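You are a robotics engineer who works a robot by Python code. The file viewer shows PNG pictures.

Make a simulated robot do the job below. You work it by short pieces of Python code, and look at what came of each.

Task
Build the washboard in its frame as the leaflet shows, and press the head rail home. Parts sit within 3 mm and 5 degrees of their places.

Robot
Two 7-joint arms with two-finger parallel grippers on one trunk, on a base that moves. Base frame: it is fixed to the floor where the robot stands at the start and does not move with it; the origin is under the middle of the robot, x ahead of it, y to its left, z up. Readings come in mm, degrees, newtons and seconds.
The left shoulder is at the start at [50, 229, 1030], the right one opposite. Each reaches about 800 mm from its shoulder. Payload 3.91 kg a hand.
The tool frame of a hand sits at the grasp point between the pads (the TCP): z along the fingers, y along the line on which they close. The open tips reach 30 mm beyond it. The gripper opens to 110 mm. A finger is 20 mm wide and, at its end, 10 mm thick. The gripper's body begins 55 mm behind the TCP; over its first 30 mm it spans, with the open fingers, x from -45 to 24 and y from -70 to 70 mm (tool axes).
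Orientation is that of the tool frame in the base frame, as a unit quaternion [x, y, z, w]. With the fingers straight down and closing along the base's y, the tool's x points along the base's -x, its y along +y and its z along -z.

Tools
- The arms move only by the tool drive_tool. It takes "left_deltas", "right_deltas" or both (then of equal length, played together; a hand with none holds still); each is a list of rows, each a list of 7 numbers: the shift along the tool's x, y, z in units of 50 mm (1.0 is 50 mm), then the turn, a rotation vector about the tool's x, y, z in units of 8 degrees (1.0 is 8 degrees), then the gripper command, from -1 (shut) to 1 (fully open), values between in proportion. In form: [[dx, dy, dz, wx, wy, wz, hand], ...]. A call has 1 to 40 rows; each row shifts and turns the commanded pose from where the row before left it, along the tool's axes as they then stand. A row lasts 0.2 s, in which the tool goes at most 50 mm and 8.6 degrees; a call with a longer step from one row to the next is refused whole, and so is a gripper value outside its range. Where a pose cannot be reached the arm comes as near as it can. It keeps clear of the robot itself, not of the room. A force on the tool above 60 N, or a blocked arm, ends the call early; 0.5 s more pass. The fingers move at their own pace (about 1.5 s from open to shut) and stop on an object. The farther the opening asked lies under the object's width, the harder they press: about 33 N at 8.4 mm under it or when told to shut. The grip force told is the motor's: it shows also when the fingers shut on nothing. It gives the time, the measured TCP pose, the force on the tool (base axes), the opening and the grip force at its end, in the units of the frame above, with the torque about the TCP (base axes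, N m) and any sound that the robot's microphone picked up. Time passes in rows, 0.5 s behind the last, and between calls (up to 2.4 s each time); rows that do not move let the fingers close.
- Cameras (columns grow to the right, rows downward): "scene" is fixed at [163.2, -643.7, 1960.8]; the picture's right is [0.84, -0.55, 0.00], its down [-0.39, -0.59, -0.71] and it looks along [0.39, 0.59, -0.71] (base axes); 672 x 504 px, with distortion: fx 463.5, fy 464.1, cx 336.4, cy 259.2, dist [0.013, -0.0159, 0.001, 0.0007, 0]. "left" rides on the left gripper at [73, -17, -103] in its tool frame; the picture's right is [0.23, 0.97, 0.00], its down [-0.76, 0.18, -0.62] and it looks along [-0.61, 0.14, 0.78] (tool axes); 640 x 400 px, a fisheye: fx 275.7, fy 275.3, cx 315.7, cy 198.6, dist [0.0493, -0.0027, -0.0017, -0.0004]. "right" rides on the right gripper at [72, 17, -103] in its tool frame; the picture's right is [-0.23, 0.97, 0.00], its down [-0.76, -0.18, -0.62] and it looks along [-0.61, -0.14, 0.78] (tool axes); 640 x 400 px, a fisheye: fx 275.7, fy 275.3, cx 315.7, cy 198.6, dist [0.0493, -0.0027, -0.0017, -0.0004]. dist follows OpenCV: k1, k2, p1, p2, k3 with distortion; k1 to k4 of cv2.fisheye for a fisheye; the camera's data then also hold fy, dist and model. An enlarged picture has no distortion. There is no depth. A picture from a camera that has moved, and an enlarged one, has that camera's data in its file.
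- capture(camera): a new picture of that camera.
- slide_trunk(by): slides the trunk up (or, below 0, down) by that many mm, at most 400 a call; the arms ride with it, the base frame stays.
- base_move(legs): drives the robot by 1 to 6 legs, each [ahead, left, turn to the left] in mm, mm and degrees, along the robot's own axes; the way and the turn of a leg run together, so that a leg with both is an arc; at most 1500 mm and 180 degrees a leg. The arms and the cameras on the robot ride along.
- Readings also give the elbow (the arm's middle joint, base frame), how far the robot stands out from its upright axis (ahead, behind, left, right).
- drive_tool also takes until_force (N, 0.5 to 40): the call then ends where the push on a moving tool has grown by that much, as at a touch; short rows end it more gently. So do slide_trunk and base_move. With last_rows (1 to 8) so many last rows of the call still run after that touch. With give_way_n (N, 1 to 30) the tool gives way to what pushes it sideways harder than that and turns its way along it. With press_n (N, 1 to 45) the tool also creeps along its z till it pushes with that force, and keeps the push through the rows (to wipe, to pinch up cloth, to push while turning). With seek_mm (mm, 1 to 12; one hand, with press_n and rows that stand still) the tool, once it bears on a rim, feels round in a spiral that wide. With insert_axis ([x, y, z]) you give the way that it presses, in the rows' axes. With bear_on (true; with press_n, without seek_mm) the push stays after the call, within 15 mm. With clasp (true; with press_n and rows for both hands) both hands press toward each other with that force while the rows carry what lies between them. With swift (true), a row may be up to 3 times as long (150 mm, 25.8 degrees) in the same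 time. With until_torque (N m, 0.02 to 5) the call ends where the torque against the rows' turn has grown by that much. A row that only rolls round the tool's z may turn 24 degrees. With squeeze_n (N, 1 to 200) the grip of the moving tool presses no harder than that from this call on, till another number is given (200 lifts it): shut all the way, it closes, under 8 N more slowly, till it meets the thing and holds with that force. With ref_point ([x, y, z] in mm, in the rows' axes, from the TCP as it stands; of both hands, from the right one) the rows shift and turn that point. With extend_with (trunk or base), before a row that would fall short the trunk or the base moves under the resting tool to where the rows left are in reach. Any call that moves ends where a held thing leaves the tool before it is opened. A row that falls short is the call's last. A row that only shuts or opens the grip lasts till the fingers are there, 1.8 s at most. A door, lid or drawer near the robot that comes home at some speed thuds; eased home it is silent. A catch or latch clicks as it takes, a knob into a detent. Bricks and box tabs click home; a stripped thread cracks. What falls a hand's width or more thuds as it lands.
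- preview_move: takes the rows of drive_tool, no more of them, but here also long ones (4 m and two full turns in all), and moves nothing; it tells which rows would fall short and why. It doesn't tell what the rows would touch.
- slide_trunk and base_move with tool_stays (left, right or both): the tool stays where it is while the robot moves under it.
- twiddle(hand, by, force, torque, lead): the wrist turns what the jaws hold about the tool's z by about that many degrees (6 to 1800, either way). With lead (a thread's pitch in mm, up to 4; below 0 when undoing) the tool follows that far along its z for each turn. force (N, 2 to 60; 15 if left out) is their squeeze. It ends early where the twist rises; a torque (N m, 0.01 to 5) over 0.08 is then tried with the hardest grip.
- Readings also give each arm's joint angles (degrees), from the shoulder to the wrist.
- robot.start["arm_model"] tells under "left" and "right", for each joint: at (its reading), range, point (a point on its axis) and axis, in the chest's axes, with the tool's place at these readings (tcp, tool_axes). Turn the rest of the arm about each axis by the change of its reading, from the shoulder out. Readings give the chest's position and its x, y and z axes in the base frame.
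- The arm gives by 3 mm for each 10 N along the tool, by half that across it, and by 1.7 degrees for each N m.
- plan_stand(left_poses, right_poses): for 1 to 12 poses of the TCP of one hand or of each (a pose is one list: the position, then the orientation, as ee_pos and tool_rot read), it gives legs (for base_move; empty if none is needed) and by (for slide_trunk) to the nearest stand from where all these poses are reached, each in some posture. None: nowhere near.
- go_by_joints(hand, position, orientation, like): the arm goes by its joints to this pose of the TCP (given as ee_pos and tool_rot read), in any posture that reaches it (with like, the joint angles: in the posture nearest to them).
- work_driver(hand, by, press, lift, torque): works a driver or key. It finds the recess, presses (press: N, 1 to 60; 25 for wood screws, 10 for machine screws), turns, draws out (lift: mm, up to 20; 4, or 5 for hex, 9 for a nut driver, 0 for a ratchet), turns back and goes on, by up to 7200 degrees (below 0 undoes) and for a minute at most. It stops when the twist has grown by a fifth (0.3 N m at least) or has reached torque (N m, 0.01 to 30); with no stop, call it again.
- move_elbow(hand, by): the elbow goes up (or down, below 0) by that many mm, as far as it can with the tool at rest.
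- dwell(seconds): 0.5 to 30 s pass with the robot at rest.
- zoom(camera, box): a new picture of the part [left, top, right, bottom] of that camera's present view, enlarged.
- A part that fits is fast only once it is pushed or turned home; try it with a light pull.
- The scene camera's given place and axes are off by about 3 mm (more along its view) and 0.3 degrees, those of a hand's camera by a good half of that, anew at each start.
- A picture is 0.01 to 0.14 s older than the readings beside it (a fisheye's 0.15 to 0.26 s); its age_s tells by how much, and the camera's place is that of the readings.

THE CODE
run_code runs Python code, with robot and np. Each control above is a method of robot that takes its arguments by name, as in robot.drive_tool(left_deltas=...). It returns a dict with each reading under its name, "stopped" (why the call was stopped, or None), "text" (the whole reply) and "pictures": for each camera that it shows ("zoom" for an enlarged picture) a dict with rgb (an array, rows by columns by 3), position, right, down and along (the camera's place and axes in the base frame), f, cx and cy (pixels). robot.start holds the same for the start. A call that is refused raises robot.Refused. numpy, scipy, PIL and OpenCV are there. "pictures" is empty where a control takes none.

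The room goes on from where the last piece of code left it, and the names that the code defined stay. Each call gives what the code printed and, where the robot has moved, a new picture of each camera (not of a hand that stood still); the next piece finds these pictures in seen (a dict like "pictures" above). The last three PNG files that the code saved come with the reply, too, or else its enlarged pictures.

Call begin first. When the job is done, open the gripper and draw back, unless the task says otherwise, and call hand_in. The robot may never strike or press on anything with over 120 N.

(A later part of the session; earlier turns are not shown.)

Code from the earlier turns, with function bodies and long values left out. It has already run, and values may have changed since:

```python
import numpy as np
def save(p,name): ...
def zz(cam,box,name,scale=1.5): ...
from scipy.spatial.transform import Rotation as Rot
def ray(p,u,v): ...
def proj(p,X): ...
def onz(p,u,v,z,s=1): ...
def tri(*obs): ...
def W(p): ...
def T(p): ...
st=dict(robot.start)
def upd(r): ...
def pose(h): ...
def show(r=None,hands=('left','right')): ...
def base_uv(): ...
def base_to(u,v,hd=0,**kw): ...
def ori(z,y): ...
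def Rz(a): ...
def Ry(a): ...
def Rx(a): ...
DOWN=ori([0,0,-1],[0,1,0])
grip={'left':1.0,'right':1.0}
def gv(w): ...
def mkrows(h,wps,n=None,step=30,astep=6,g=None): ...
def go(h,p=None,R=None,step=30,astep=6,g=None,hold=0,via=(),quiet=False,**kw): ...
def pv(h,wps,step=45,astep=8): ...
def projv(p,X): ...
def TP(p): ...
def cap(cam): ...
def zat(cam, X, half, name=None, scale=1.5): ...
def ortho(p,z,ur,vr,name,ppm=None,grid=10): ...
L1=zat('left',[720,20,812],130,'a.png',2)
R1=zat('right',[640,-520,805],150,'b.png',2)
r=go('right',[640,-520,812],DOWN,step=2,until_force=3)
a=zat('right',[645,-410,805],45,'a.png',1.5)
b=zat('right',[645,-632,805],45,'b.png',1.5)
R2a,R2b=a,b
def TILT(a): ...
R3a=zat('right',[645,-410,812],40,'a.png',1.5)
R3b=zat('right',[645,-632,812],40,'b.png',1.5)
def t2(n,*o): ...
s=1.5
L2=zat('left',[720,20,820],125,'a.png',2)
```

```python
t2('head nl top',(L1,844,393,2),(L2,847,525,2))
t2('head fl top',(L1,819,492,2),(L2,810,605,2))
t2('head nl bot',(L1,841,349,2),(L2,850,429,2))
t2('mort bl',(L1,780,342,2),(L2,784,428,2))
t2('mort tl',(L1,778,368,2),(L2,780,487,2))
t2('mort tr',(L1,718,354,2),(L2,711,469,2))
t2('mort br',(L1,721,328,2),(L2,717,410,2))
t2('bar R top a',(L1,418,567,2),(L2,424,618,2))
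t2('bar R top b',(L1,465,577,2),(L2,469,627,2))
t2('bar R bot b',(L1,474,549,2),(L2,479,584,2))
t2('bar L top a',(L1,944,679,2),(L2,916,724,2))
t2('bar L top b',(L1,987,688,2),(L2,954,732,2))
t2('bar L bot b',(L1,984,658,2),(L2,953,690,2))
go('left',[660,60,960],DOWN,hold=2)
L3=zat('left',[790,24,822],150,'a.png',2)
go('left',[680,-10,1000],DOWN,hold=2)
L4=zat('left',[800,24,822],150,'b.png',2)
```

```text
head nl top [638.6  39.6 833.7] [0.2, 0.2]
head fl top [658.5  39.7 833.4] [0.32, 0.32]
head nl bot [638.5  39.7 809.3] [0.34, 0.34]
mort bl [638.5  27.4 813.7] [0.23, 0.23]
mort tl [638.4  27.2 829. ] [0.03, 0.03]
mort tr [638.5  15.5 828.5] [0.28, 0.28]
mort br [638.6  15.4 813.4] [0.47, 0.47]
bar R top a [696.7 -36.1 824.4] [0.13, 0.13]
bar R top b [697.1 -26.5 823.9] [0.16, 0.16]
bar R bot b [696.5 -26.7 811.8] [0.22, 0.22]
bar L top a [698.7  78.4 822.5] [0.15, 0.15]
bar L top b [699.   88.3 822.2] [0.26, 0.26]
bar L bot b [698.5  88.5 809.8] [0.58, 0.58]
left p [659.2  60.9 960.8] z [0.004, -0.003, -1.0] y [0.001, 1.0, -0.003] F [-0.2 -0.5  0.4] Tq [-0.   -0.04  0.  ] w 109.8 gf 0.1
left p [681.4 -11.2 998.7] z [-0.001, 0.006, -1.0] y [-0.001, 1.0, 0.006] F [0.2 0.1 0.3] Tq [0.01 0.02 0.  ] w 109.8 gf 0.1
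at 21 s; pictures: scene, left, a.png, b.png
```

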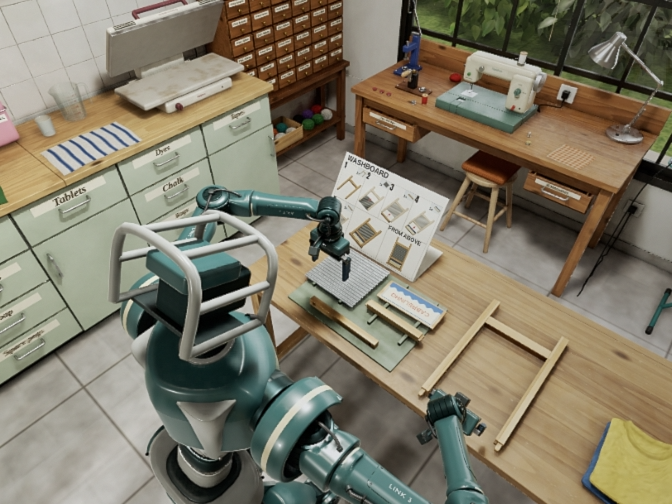

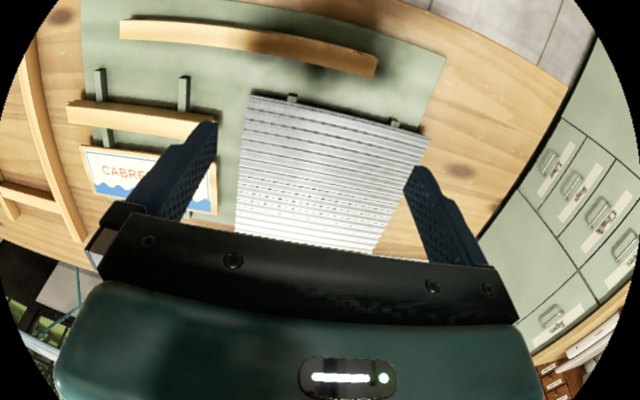

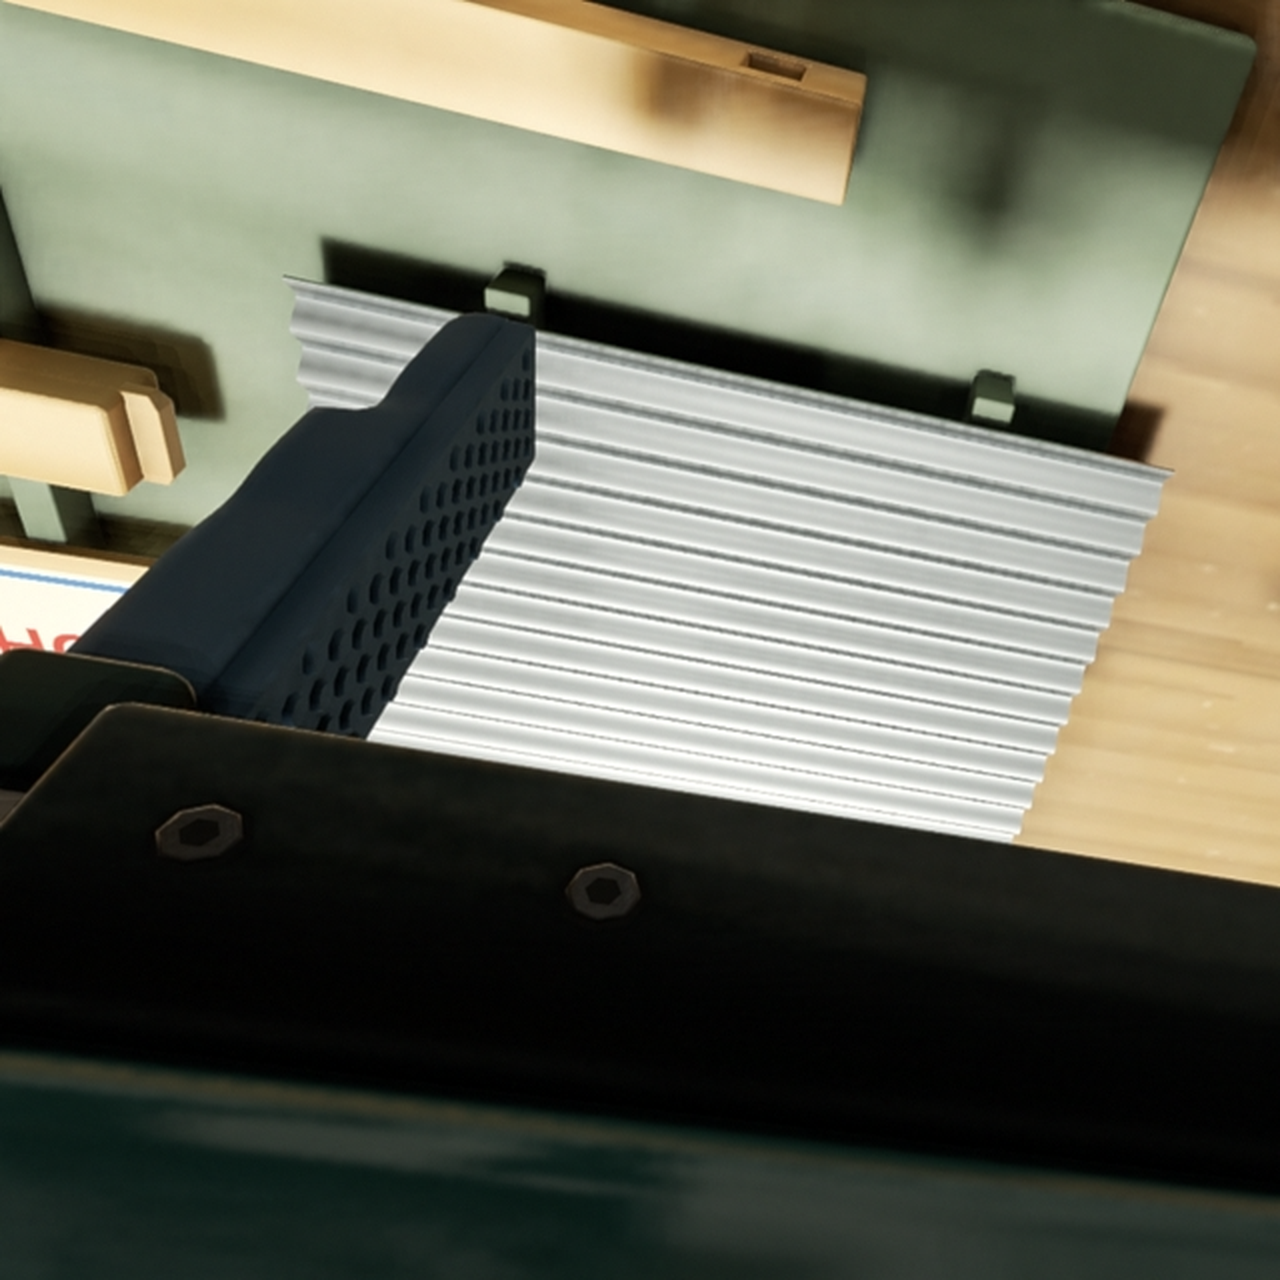

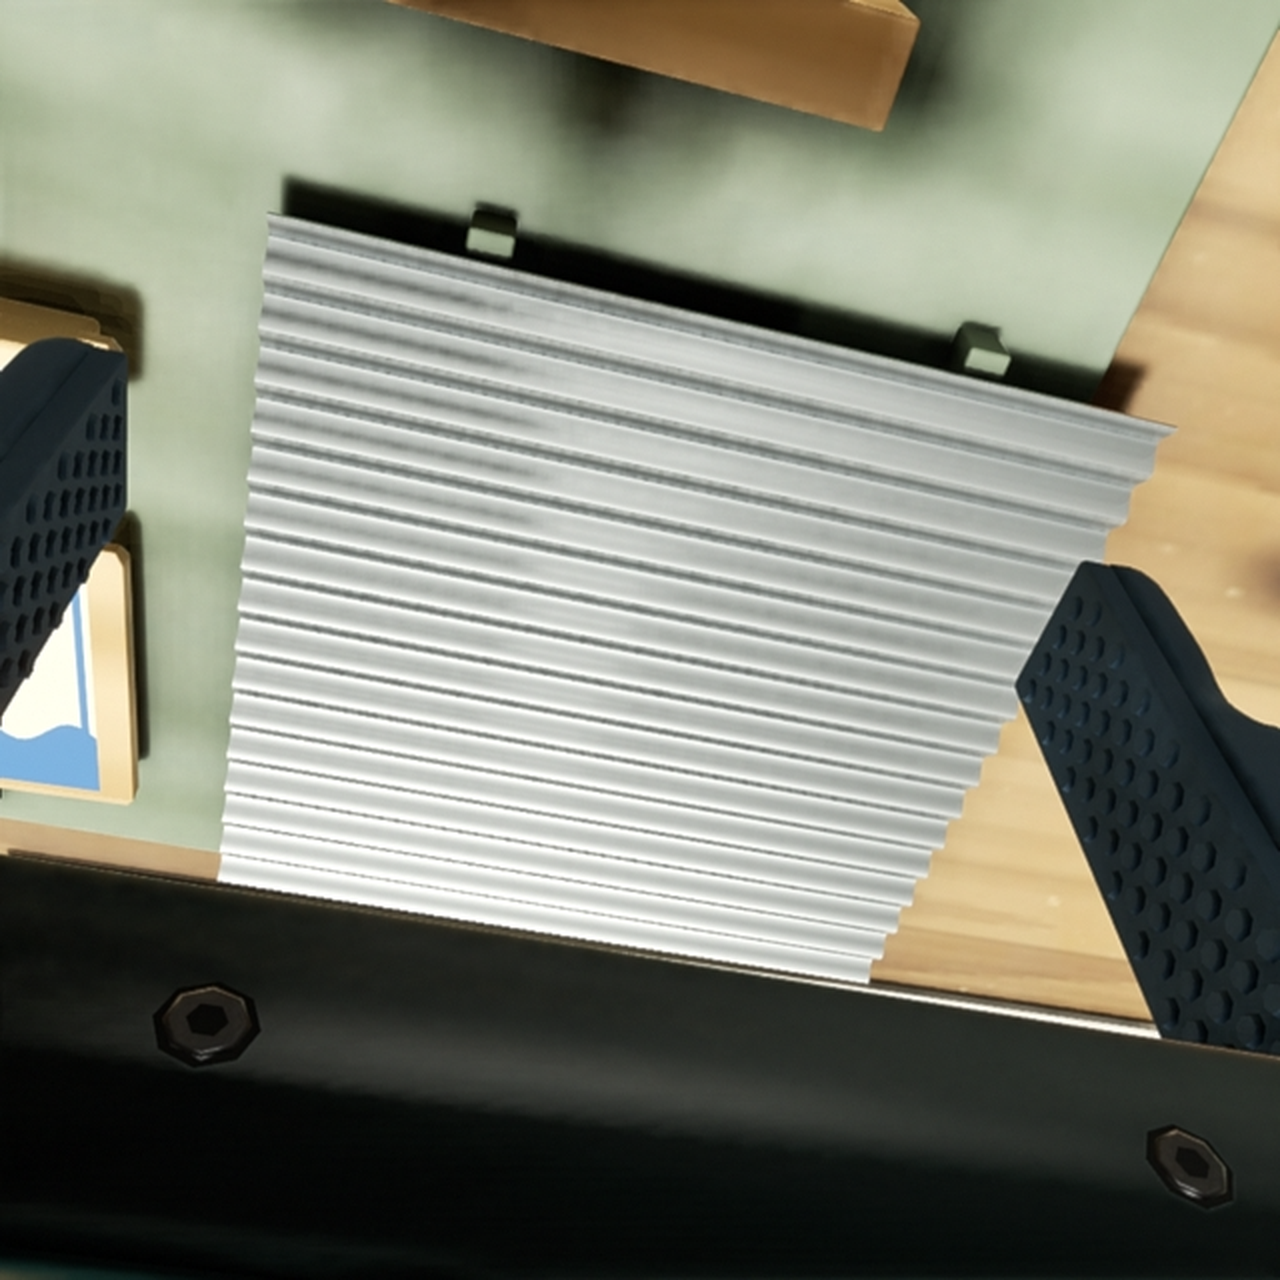

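```python
t2('sheet nr',(L2,222,609,2),(L3,284,276,2),(L4,267,212,2))
t2('sheet nl',(L1,1163,761,2),(L3,1174,471,2),(L4,1177,427,2))
t2('bar R a',(L1,418,567,2),(L2,424,618,2),(L3,486,287,2),(L4,469,224,2))
t2('bar L b',(L1,987,688,2),(L2,954,732,2),(L3,1014,403,2),(L4,1010,354,2))
t2('head fl top',(L1,819,492,2),(L2,810,605,2),(L3,842,205,2),(L4,881,131,2))
t2('mat nl',(L1,1258,315,2),(L3,1256,42,2))
for n,(u,v) in [('edge',(1280,72)),('edge',(1020,2))]: print(n,onz(L1,u,v,800,2))
for n,(u,v) in [('edge',(0,612)),('edge',(1280,268)),('edge',(640,443))]: print(n,onz(R1,u,v,800,2))
go('left',[600,60,1000],DOWN,g=-0.9,hold=6)
zat('scene',[600,60,1060],140,'a.png',1.5)
zat('scene',[540,-520,950],140,'b.png',1.5)
```

```text
sheet nr [703.2 -78.1 828.5] [0.29, 0.18, 0.42]
sheet nl [704.9 130.5 827.4] [0.88, 0.33, 0.74]
bar R a [697.8 -36.6 823.3] [0.59, 0.16, 0.24, 0.38]
bar L b [698.7  87.7 822.4] [0.75, 0.2, 0.24, 0.72]
head fl top [658.8  39.2 833. ] [0.83, 0.22, 0.48, 0.55]
mat nl [613.7 117.1 810.3] [0.54, 0.54]
edge [574.48 107.07 800.  ]
edge [574.72  56.98 800.  ]
edge [ 576.59 -681.67  800.  ]
edge [ 574.96 -351.15  800.  ]
edge [ 576.35 -502.35  800.  ]
left p [ 600.3   60.5 1002.1] z [0.004, -0.001, -1.0] y [0.001, 1.0, -0.001] F [-0.4  0.4 -1.4] Tq [0.03 0.04 0.02] w 4.7 gf 0.0
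at 23 s; pictures: scene, left, a.png, b.png
```

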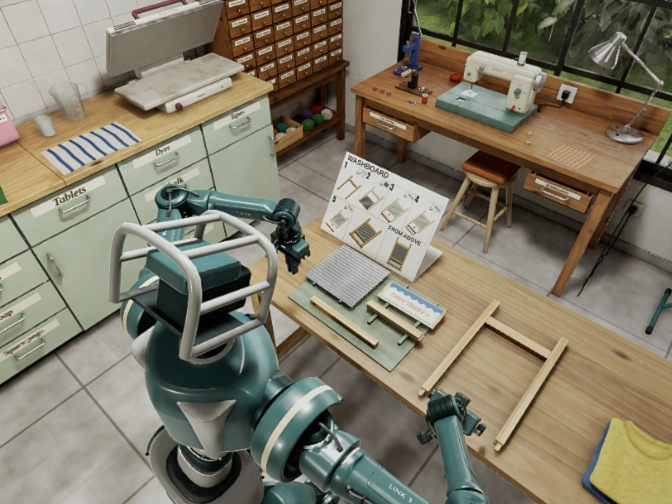

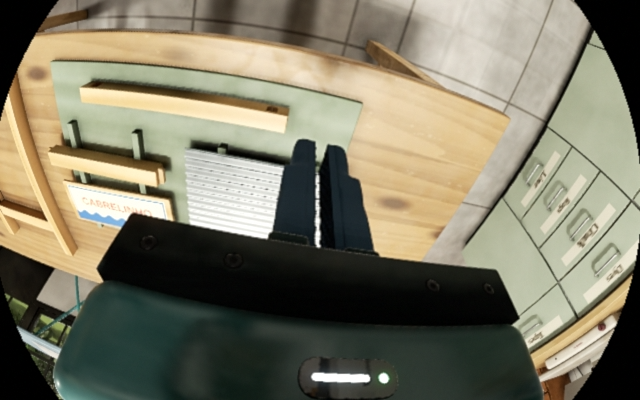

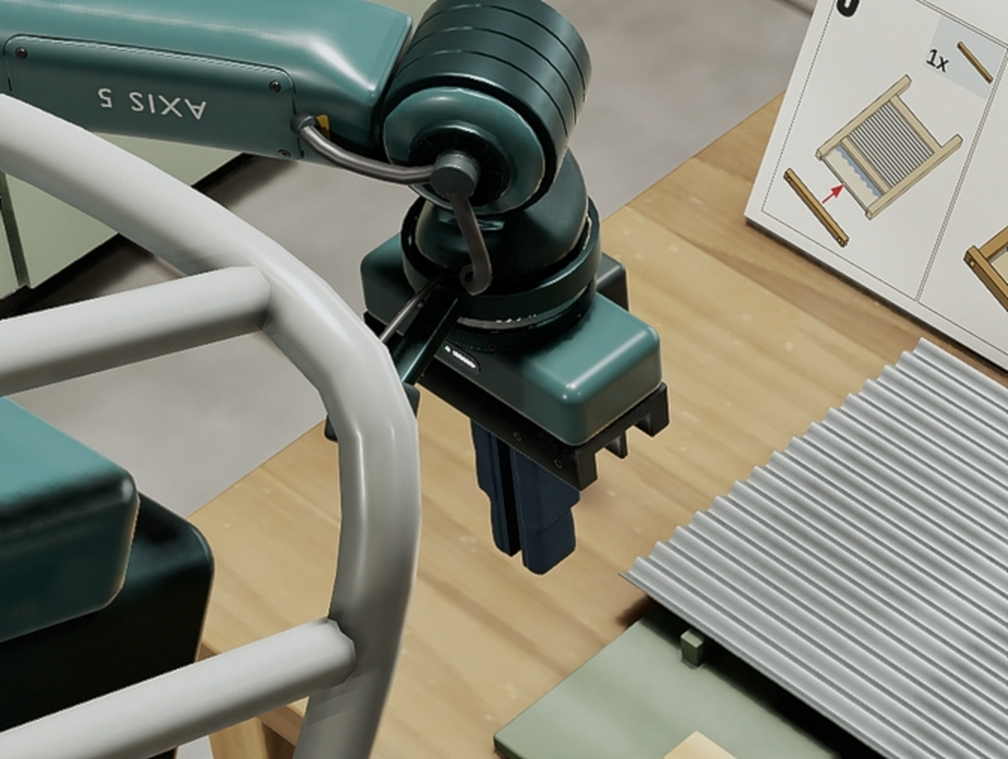

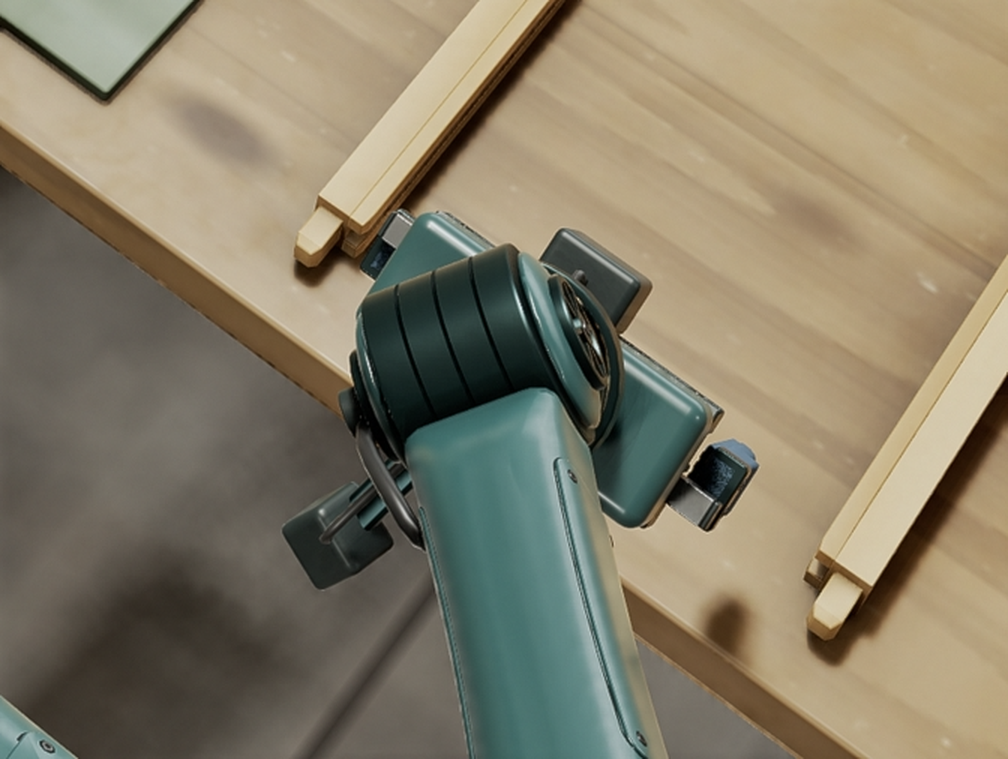

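```python
go('left',[720,-130,1000],DOWN,g=1,hold=5)
L5=zat('left',[790,-150,825],130,'a.png',2)
go('left',[690,-215,990],DOWN,hold=2)
L6=zat('left',[790,-215,825],150,'b.png',2)
```

```text
left p [ 719.9 -132.9  997.6] z [-0.004, -0.001, -1.0] y [-0.001, 1.0, -0.001] F [ 0.5 -0.9 -0.2] Tq [ 0.01 -0.01 -0.02] w 110.2 gf 0.0
left p [ 691.8 -211.2  991.4] z [-0.006, -0.001, -1.0] y [-0.001, 1.0, -0.001] F [ 0.2  0.1 -0.2] Tq [0.01 0.01 0.03] w 110.2 gf 0.1
at 27 s; pictures: scene, left, a.png, b.png
```

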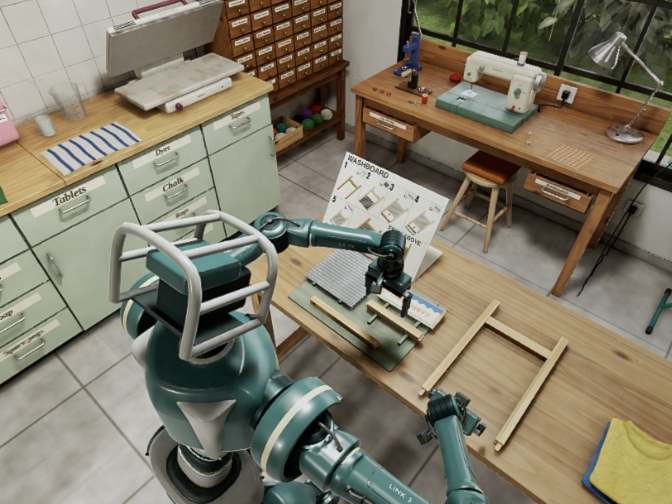

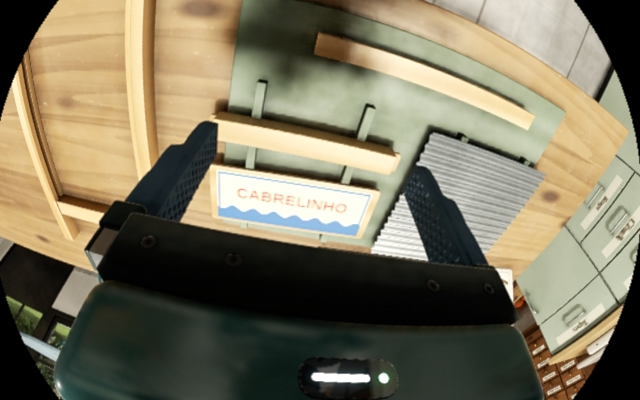

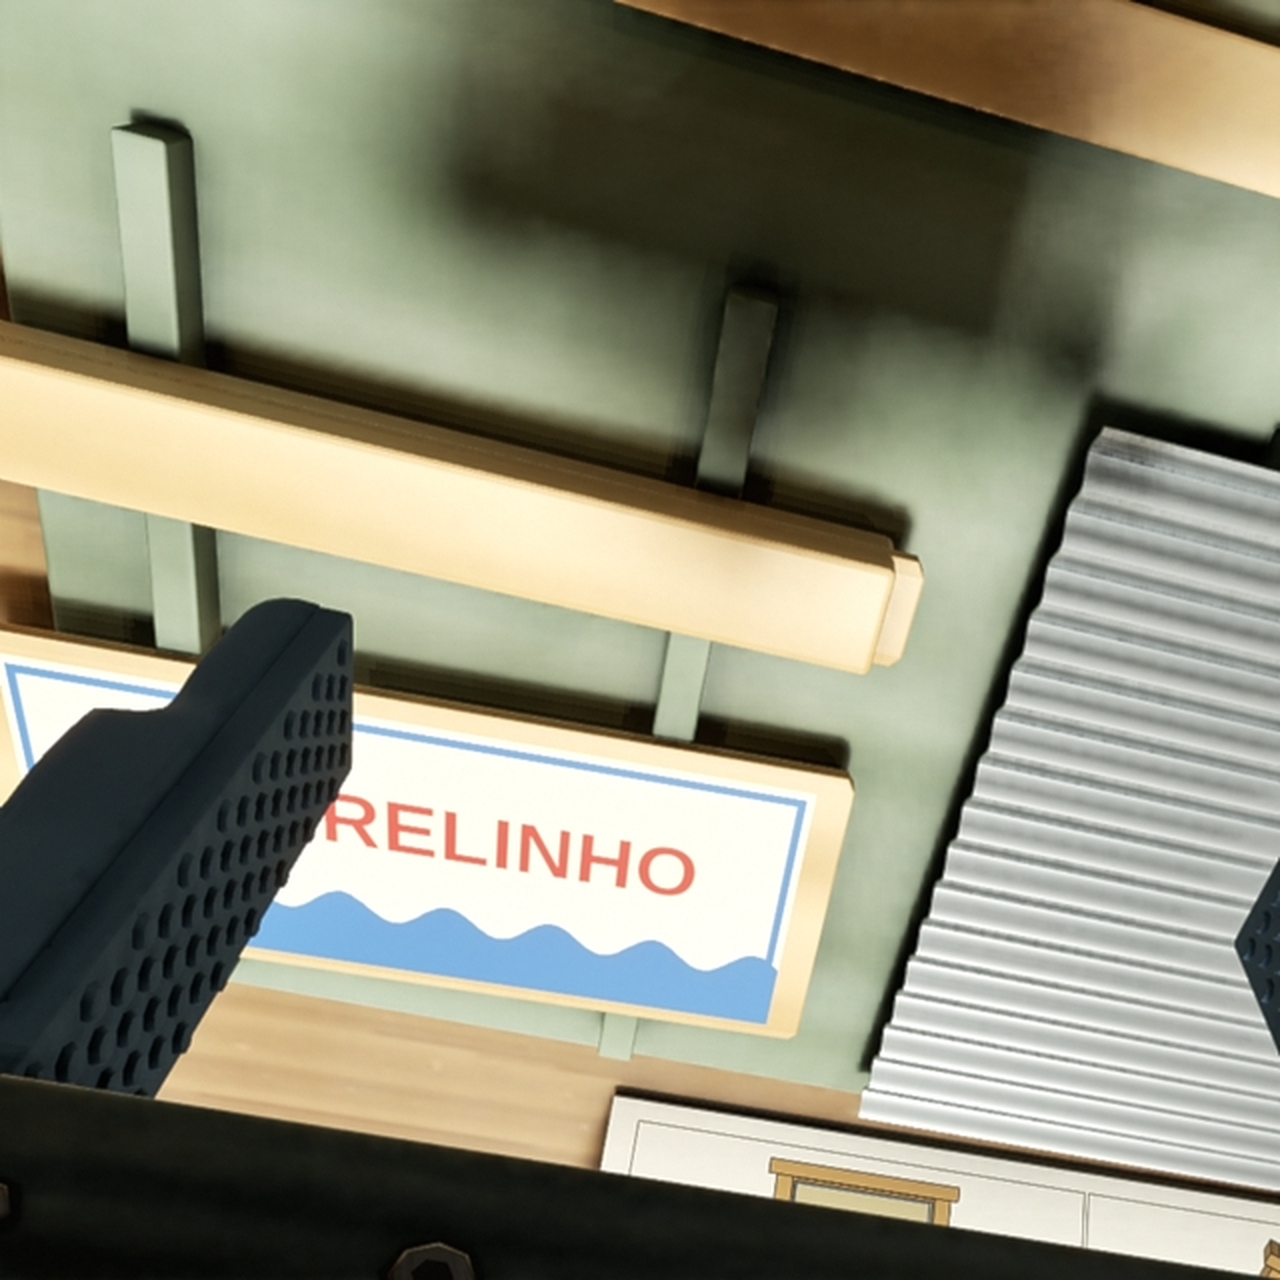

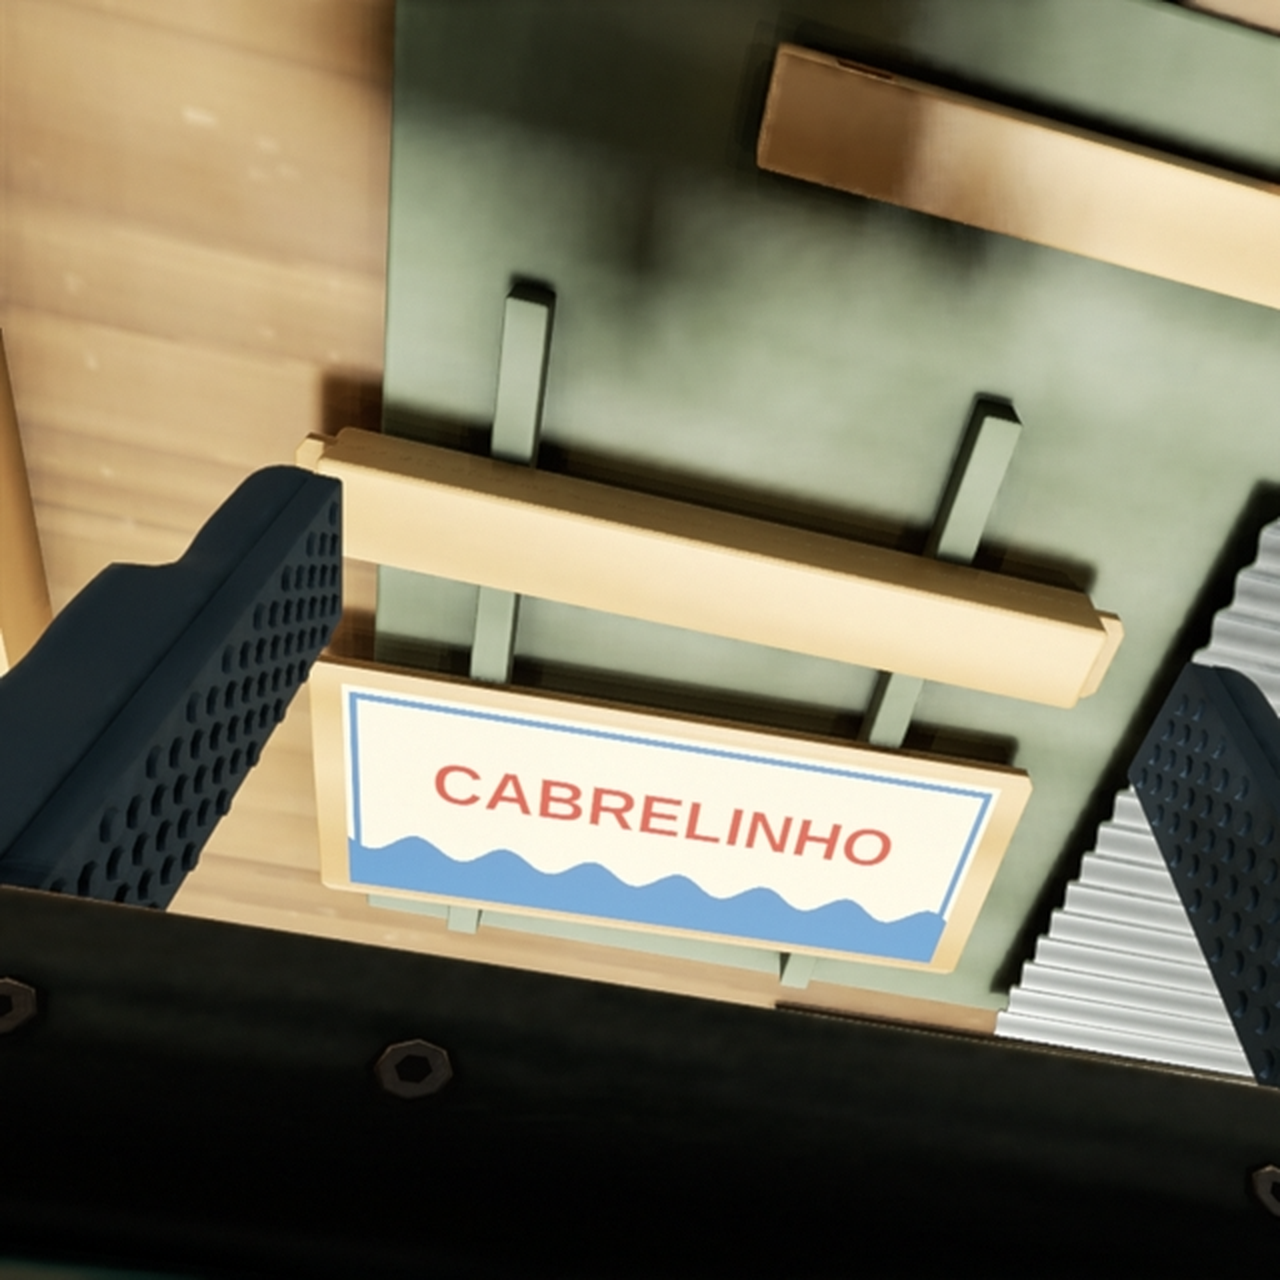

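```python
t2('rail tongue near',(L5,922,566,2),(L6,1124,630,2))
t2('rail tongue far',(L5,901,657,2),(L6,1097,689,2))
t2('rail top near L',(L5,891,572,2),(L6,1105,633,2))
t2('rail top far L',(L5,866,673,2),(L6,1076,706,2))
t2('panel frame nl',(L5,807,801,2),(L6,993,793,2))
t2('panel blue fl',(L5,767,1023,2),(L6,932,962,2))
t2('panel frame nr',(L5,4,661,2),(L6,349,691,2))
t2('bar end',(L5,113,128,2),(L6,507,294,2))
t2('sheet far r',(L5,860,1116,2),(L6,995,1034,2))
for n,(u,v),z in [('sheet nr',(1103,428),826),('sheet fr',(860,1116),826),('panel nl',(853,785),827),('panel fl',(795,1038),827),('leaflet',(616,1096),801)]: print(n,onz(L5,u,v,z,2))
for n,(u,v),z in [('panel fr',(323,886),827),('panel fl',(950,973),827),('panel nl',(1031,782),827),('head fr',(757,165),832),('head nr',(782,46),832),('rail nr',(318,461),843)]: print(n,onz(L6,u,v,z,2))
def CL(t=10): return Rx(-t)@Rz(90)@DOWN     # left hand, camera inward (-v), tips lean inward
def CR(t=10): return Rx(t)@Rz(-90)@DOWN
print(CL(),CR())
go('left',[640,130,980],DOWN)
pv('left',[([750,150,920],CL()),([750,150,842],CL())])
pv('right',[([600,-400,950],DOWN),([750,-100,920],CR()),([750,-100,842],CR())])
```

```text
rail tongue near [ 736.  -107.9  842.3] [0.58, 0.58]
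rail tongue far [ 756.7 -106.   839. ] [0.42, 0.42]
rail top near L [ 736.7 -114.2  846.2] [0.05, 0.05]
rail top far L [ 757.7 -113.9  848.7] [0.56, 0.56]
panel frame nl [ 801.3 -117.4  831.3] [0.38, 0.38]
panel blue fl [ 871.7 -112.9  832.8] [0.56, 0.56]
panel frame nr [ 804.6 -300.4  836.1] [0.21, 0.21]
bar end [ 696.5 -269.3  827.7] [0.14, 0.14]
sheet far r [903.9 -78.2 829.8] [0.29, 0.29]
sheet nr [704.61 -76.6  826.  ]
sheet fr [907.86 -77.24 826.  ]
panel nl [ 797.1  -106.92  827.  ]
panel fl [ 880.95 -103.29  827.  ]
leaflet [ 940.8  -150.61  801.  ]
panel fr [ 887.94 -310.44  827.  ]
panel fl [ 880.27 -102.61  827.  ]
panel nl [ 797.32 -106.    827.  ]
head fr [ 658.63 -221.22  832.  ]
head nr [ 637.87 -221.06  832.  ]
rail nr [ 737.64 -305.67  843.  ]
[[-0.   -1.    0.  ]
 [-0.98  0.   -0.17]
 [ 0.17 -0.   -0.98]] [[-0.    1.    0.  ]
 [ 0.98  0.    0.17]
 [ 0.17  0.   -0.98]]
left p [639.  129.4 979.7] z [0.006, -0.001, -1.0] y [0.003, 1.0, -0.001] F [-0.7  0.2 -1.2] Tq [-0.02 -0.    0.  ] w 110.2 gf 0.0
every row is in reach
every row is in reach
at 30 s; pictures: scene, left
```

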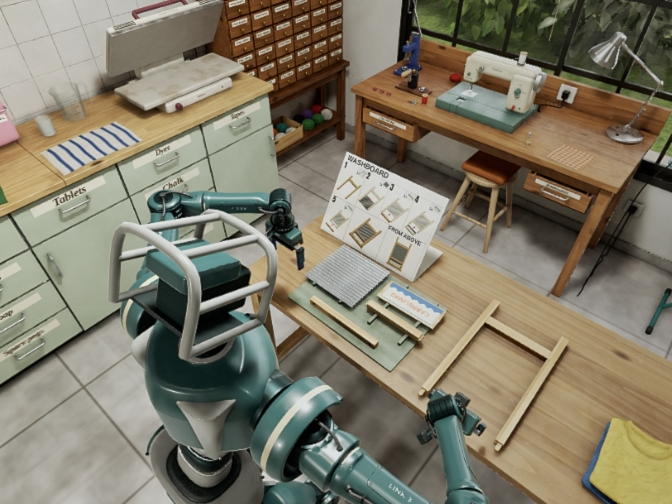

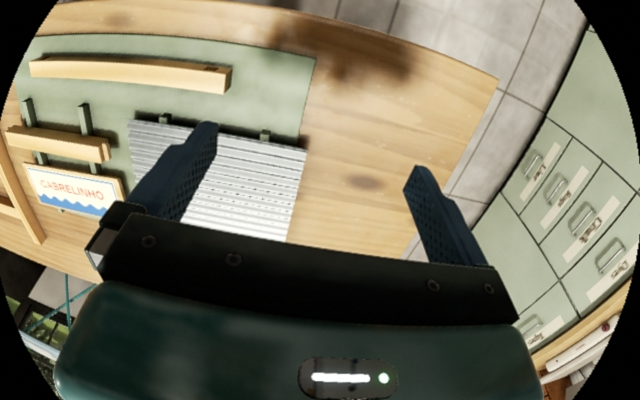

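```python
go('right',[600,-400,980],DOWN)
go('left',[620,80,980],DOWN)
base_to(200,26); show()
go('left',[700,200,960],CL(8),g=gv(50),hold=2)
go('right',[700,-150,960],CR(8),g=gv(50),hold=2)
print(st['text'])
```

```text
right p [ 598.9 -398.   981.1] z [0.006, -0.003, -1.0] y [-0.001, 1.0, -0.003] F [-0.5 -0.4 -0.3] Tq [0. 0. 0.] w 110.1 gf 0.0
left p [620.2  79.6 982.7] z [0.0, 0.0, -1.0] y [-0.003, 1.0, 0.0] F [ 0.2  0.4 -0.3] Tq [-0.   -0.01  0.02] w 110.2 gf 0.0
base [199.3  29.    0.3] None
left p [650.2 254.7 982.6] z [0.0, 0.0, -1.0] y [-0.003, 1.0, 0.0] F [-0.4 -1.2  0.5] Tq [-0.03  0.01  0.  ] w 110.2 gf 0.0
right p [ 627.8 -223.1  980.6] z [0.006, -0.001, -1.0] y [-0.005, 1.0, -0.001] F [ 0.1 -0.7  0.1] Tq [ 0.03  0.   -0.03] w 110.1 gf 0.0
left p [699.4 200.9 958.2] z [-0.004, -0.139, -0.99] y [-1.0, 0.005, 0.004] F [ 0.3 -1.3  0.2] Tq [ 0.01 -0.    0.03] w 50.4 gf 0.1
right p [ 701.3 -147.9  960.2] z [0.002, 0.142, -0.99] y [1.0, 0.001, 0.002] F [-0.9 -0.6 -0.4] Tq [ 0.02 -0.03  0.01] w 49.7 gf 0.1
t: 42.3
left_ee_pos: [623.2, 375.1, 958.2]
left_tool_rot: [0.789, -0.61, 0.054, 0.045]
left_force: [-0.1, -0.6, -0.7]
left_mean force: [0.05, -0.19, 0.4]
left_wrist_torque: [-0.01, -0.02, 0.02]
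left_grip_width: 50.4
left_grip_force: 0.0
left_joint angles: [94.1, 40.7, -98.0, 92.3, -81.8, 78.5, -40.4]
left_elbow: [360.8, 559.4, 1175.3]
right_ee_pos: [715.7, 38.7, 960.2]
right_tool_rot: [0.607, 0.792, 0.044, -0.056]
right_force: [-0.7, -0.8, -0.4]
right_mean force: [0.21, -0.08, -0.58]
right_wrist_torque: [0.03, -0.02, 0.01]
right_grip_width: 49.7
right_grip_force: 0.1
right_joint angles: [92.1, 42.6, -95.1, 92.9, -83.5, 79.9, -40.1]
right_elbow: [580.3, -252.1, 1167.5]
right joints allow a turn about the tool's z of: [210.0, -130.0]
trunk travel left (down, up): [-371.0, 132.0]
robot x, y, heading: [184.9, 80.0, 15.3]
stands out: [556.0, 295.0, 482.0, 489.0]
chest position: [186.1, 78.5, 1160.3]
chest axes: [[0.9638, 0.2668, -0.0001], [-0.2668, 0.9638, 0.0], [0.0, 0.0, 1.0]]
at 42 s; pictures: scene, right, left
```

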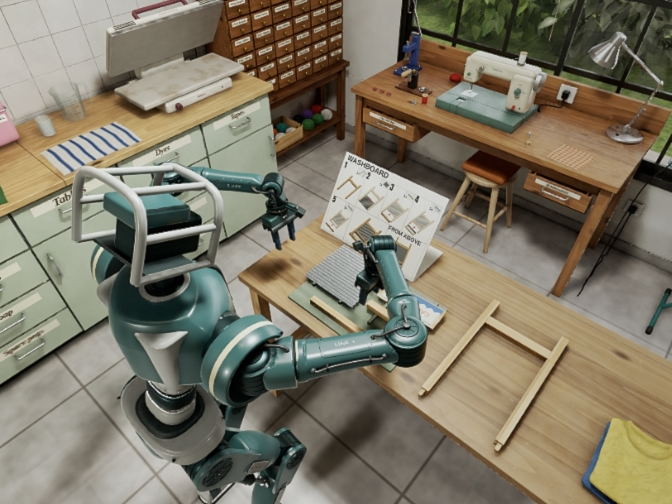

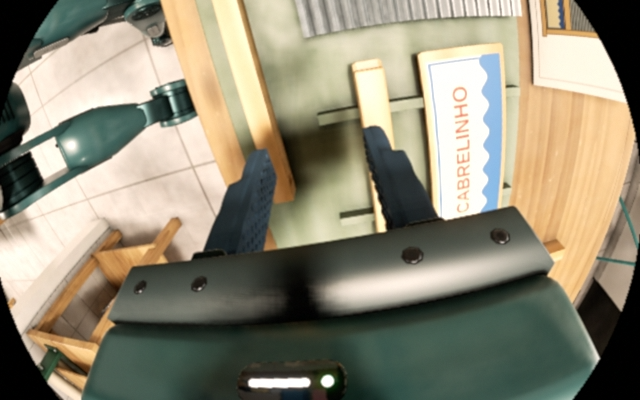

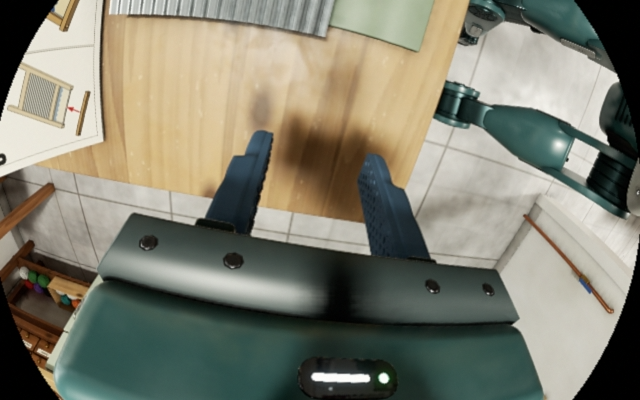

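```python
def fine(h,p,R,n=2,tol=0.6,**kw):
    for i in range(n):
        r=go(h,p,R,hold=2,quiet=True,**kw)
        q,Q=pose(h)
        if r['stopped'] or (np.linalg.norm(q-p)<tol and np.degrees(Rot.from_matrix(Q.T@R).magnitude())<0.3): break
    show(r,(h,)); return r
go('right',[748,-24,900],CR(8))
fine('right',[748,-24,868],CR(8))
go('right',[748,-24,845],CR(8),step=1.5,until_force=2)
go('right',[748,-24,885],CR(8))
fine('right',[748,-98,885],CR(8))
go('left',[748,153,930],CL(8))
fine('left',[748,153,885],CL(8))
R5=zat('right',[748,-92,825],90,'a.png',1.5)
L7=zat('left',[748,140,825],90,'b.png',1.5)
```

```text
right p [747.1 -26.7 898.6] z [-0.001, 0.138, -0.99] y [1.0, 0.003, -0.0] F [ 0.1 -0.8  0.5] Tq [-0.02 -0.    0.03] w 49.7 gf 0.0
right p [749.7 -24.2 868.9] z [0.001, 0.139, -0.99] y [1.0, 0.005, 0.002] F [1.3 0.3 0.4] Tq [ 0.01  0.01 -0.02] w 49.7 gf 0.0
STOPPED: stopped in row 8 (right hand): the force on the tool changed by as much as was asked; the commanded pose now lies on the row's line, as far along as the tool got
right p [750.9 -25.  860.6] z [0.001, 0.139, -0.99] y [1.0, 0.005, 0.002] F [-0.4 -0.4  0.6] Tq [-0.01 -0.02 -0.01] w 49.7 gf 0.1
right p [747.4 -25.1 884.3] z [-0.0, 0.138, -0.99] y [1.0, -0.004, -0.001] F [0.8 0.1 0.2] Tq [ 0.   -0.03  0.  ] w 49.7 gf 0.1
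right p [748.1 -96.4 884.2] z [-0.002, 0.14, -0.99] y [1.0, 0.003, -0.001] F [-0.   0.3 -0.1] Tq [-0.02  0.01 -0.01] w 49.7 gf 0.0
left p [745.4 154.2 929.8] z [-0.005, -0.139, -0.99] y [-1.0, 0.008, 0.004] F [0.3 0.3 0. ] Tq [-0.05 -0.03  0.01] w 50.4 gf 0.1
left p [745.3 152.4 884.1] z [-0.0, -0.144, -0.99] y [-1.0, -0.001, 0.0] F [ 0.4 -0.   0.4] Tq [-0.   -0.04  0.01] w 50.4 gf 0.1
at 53 s; pictures: scene, right, left, a.png, b.png
```

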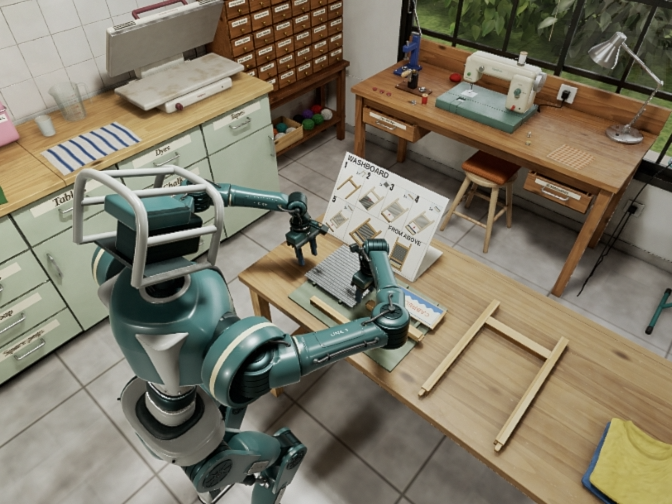

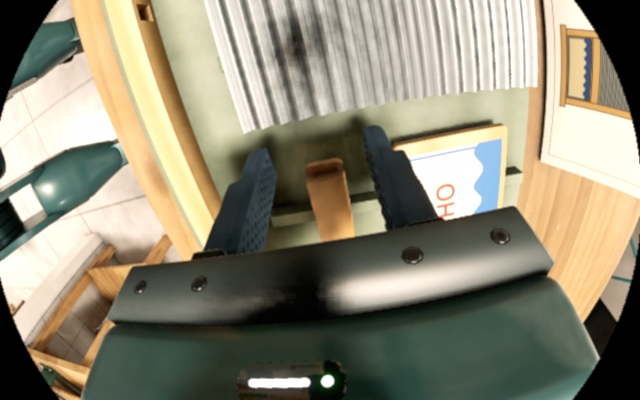

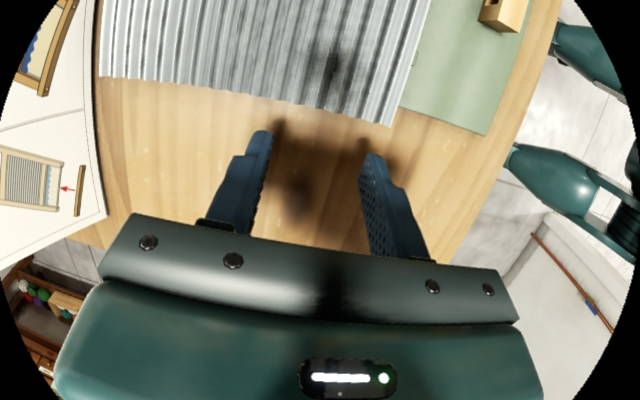

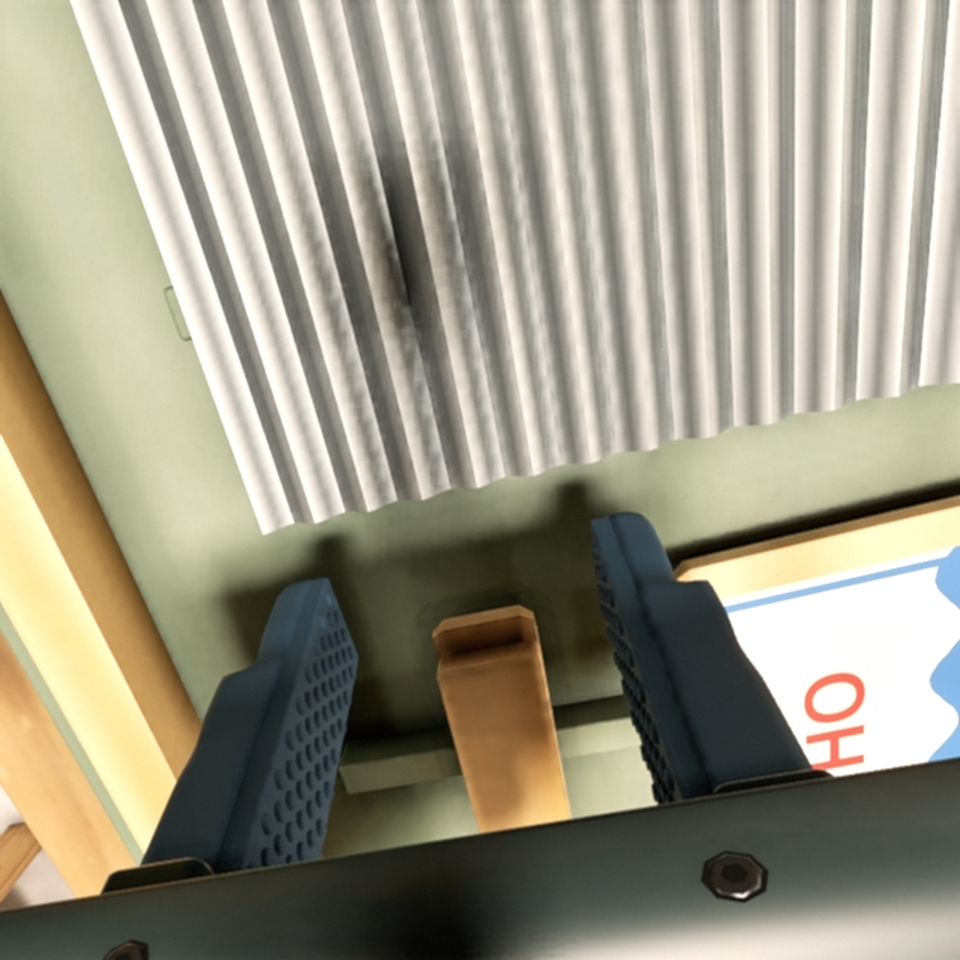

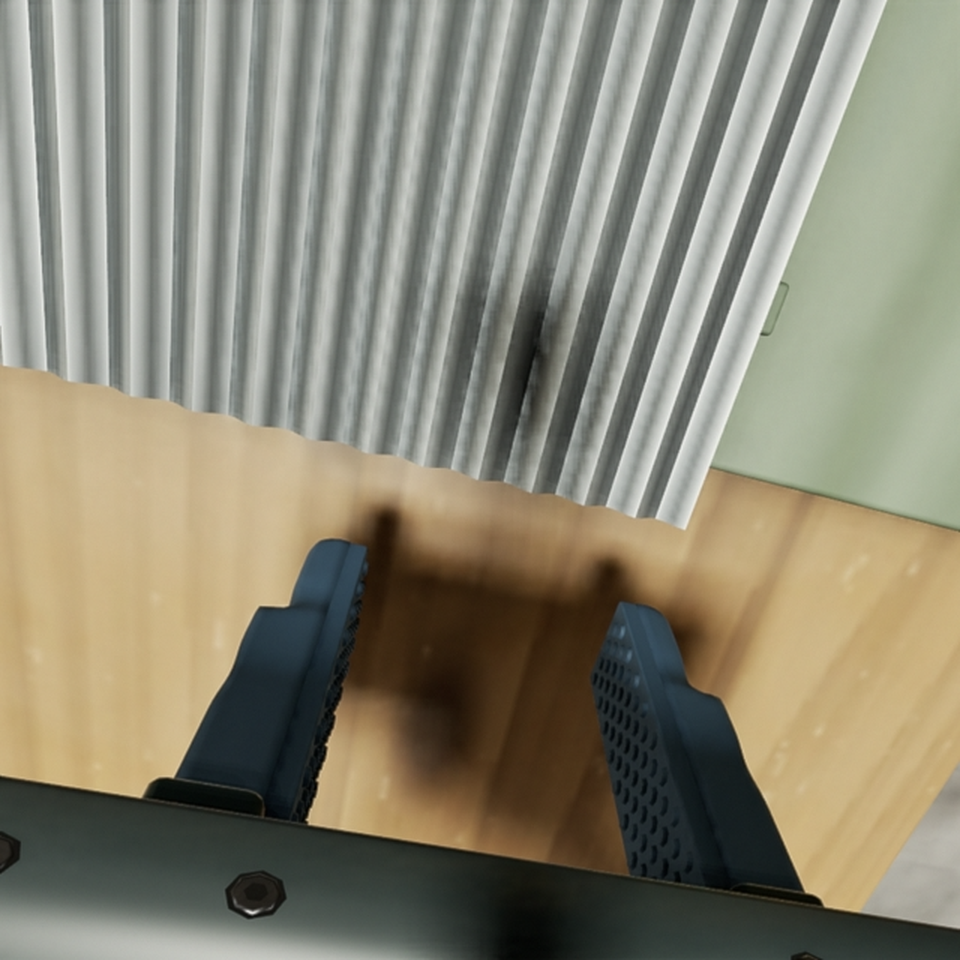

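```python
def rel(h,d,n=1,hold=0,quiet=False,**kw):
    p,R=pose(h); dd=R.T@np.array(d,float)/n/50
    rows=[[*map(float,dd),0,0,0,grip[h]]]*n+[[0,0,0,0,0,0,grip[h]]]*hold
    r=upd(robot.drive_tool(**{h+'_deltas':rows},**kw))
    if not quiet: show(r,(h,))
    return r
for i in range(3): rel('left',[0,0,0],2)
for i in range(5): rel('left',[1,0,0],1,1)
for i in range(5): rel('left',[-1,0,0],1,1)
for i in range(3): rel('left',[0,0,1],1,1)
for i in range(3): rel('left',[0,0,-1],1,1)
show()
```

```text
left p [745.3 152.5 884. ] z [-0.0, -0.144, -0.99] y [-1.0, -0.001, 0.0] F [ 0.9 -0.2 -0.3] Tq [ 0.02 -0.04  0.01] w 50.4 gf 0.0
left p [745.3 152.6 884. ] z [-0.0, -0.144, -0.99] y [-1.0, -0.001, 0.0] F [-0.1  0.4 -0.8] Tq [-0.01  0.01  0.02] w 50.4 gf 0.1
left p [745.3 152.5 884. ] z [-0.0, -0.144, -0.99] y [-1.0, -0.001, 0.0] F [-0.9 -0.1 -0.4] Tq [-0.01 -0.01 -0.01] w 50.4 gf 0.0
left p [746.8 152.1 885. ] z [-0.0, -0.144, -0.99] y [-1.0, -0.001, 0.0] F [-0.   0.2 -0.4] Tq [-0.    0.02 -0.02] w 50.4 gf 0.0
left p [749.6 152.  884.9] z [-0.002, -0.145, -0.989] y [-1.0, 0.0, 0.002] F [-0.  -0.8  0.3] Tq [ 0.02  0.   -0.03] w 50.4 gf 0.1
left p [750.1 153.  886. ] z [-0.001, -0.146, -0.989] y [-1.0, -0.001, 0.001] F [ 0.3 -0.1  0.4] Tq [-0.02 -0.   -0.02] w 50.4 gf 0.0
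left p [752.2 153.9 885. ] z [-0.0, -0.144, -0.99] y [-1.0, -0.001, 0.0] F [-0.1 -1.2 -0.3] Tq [0.01 0.04 0.01] w 50.4 gf 0.1
left p [752.1 153.5 882.4] z [-0.0, -0.144, -0.99] y [-1.0, -0.001, 0.0] F [ 0.6  0.5 -0.1] Tq [ 0.01 -0.03  0.02] w 50.4 gf 0.1
left p [751.6 153.7 884.6] z [-0.0, -0.144, -0.99] y [-1.0, -0.001, 0.0] F [-0.7 -0.6  0.9] Tq [-0.01  0.   -0.01] w 50.4 gf 0.0
left p [751.9 151.8 882.7] z [-0.0, -0.144, -0.99] y [-1.0, -0.001, 0.0] F [ 0.7 -0.6 -0.2] Tq [ 0.03  0.02 -0.04] w 50.4 gf 0.0
left p [748.1 152.3 882.8] z [-0.001, -0.146, -0.989] y [-1.0, -0.001, 0.001] F [-0.2  0.4 -0.6] Tq [ 0.01 -0.02  0.02] w 50.4 gf 0.0
left p [748.  153.8 884.7] z [0.001, -0.145, -0.989] y [-1.0, -0.001, -0.001] F [-0.2 -0.3 -0.3] Tq [-0.05 -0.03 -0.02] w 50.4 gf 0.1
left p [748.2 153.2 884.4] z [-0.0, -0.144, -0.99] y [-1.0, -0.001, 0.0] F [ 0.3 -0.2  0. ] Tq [-0.    0.03  0.01] w 50.4 gf 0.1
left p [747.3 153.6 887.5] z [0.001, -0.145, -0.989] y [-1.0, -0.001, -0.001] F [-0.  -0.1  0.3] Tq [-0.01 -0.01 -0.01] w 50.4 gf 0.0
left p [747.4 154.9 887.1] z [0.001, -0.145, -0.989] y [-1.0, -0.001, -0.001] F [-0.1  0.5 -0.6] Tq [0.03 0.03 0.  ] w 50.4 gf 0.1
left p [747.6 153.5 888.8] z [0.001, -0.145, -0.989] y [-1.0, -0.001, -0.001] F [-0.2  0.1  0.1] Tq [-0.01 -0.02 -0.01] w 50.4 gf 0.1
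left p [747.6 153.5 887.6] z [-0.0, -0.144, -0.99] y [-1.0, -0.001, 0.0] F [0.  0.4 0.1] Tq [-0.01  0.04  0.  ] w 50.4 gf 0.2
left p [747.1 152.9 885.7] z [-0.0, -0.144, -0.99] y [-1.0, -0.001, 0.0] F [ 0.5 -0.5 -0.8] Tq [0.02 0.05 0.  ] w 50.4 gf 0.1
left p [746.3 152.5 884.6] z [-0.0, -0.144, -0.99] y [-1.0, -0.001, 0.0] F [-0.2 -0.9 -0.1] Tq [ 0.02  0.04 -0.03] w 50.4 gf 0.0
left p [746.3 152.5 884.6] z [-0.0, -0.144, -0.99] y [-1.0, -0.001, 0.0] F [-0.2 -0.9 -0.1] Tq [ 0.02  0.04 -0.03] w 50.4 gf 0.0
right p [748.2 -96.3 884.2] z [-0.002, 0.14, -0.99] y [1.0, 0.003, -0.001] F [ 0.5 -0.5  0.8] Tq [-0.01  0.01  0.03] w 49.7 gf 0.0
at 62 s; pictures: scene
```

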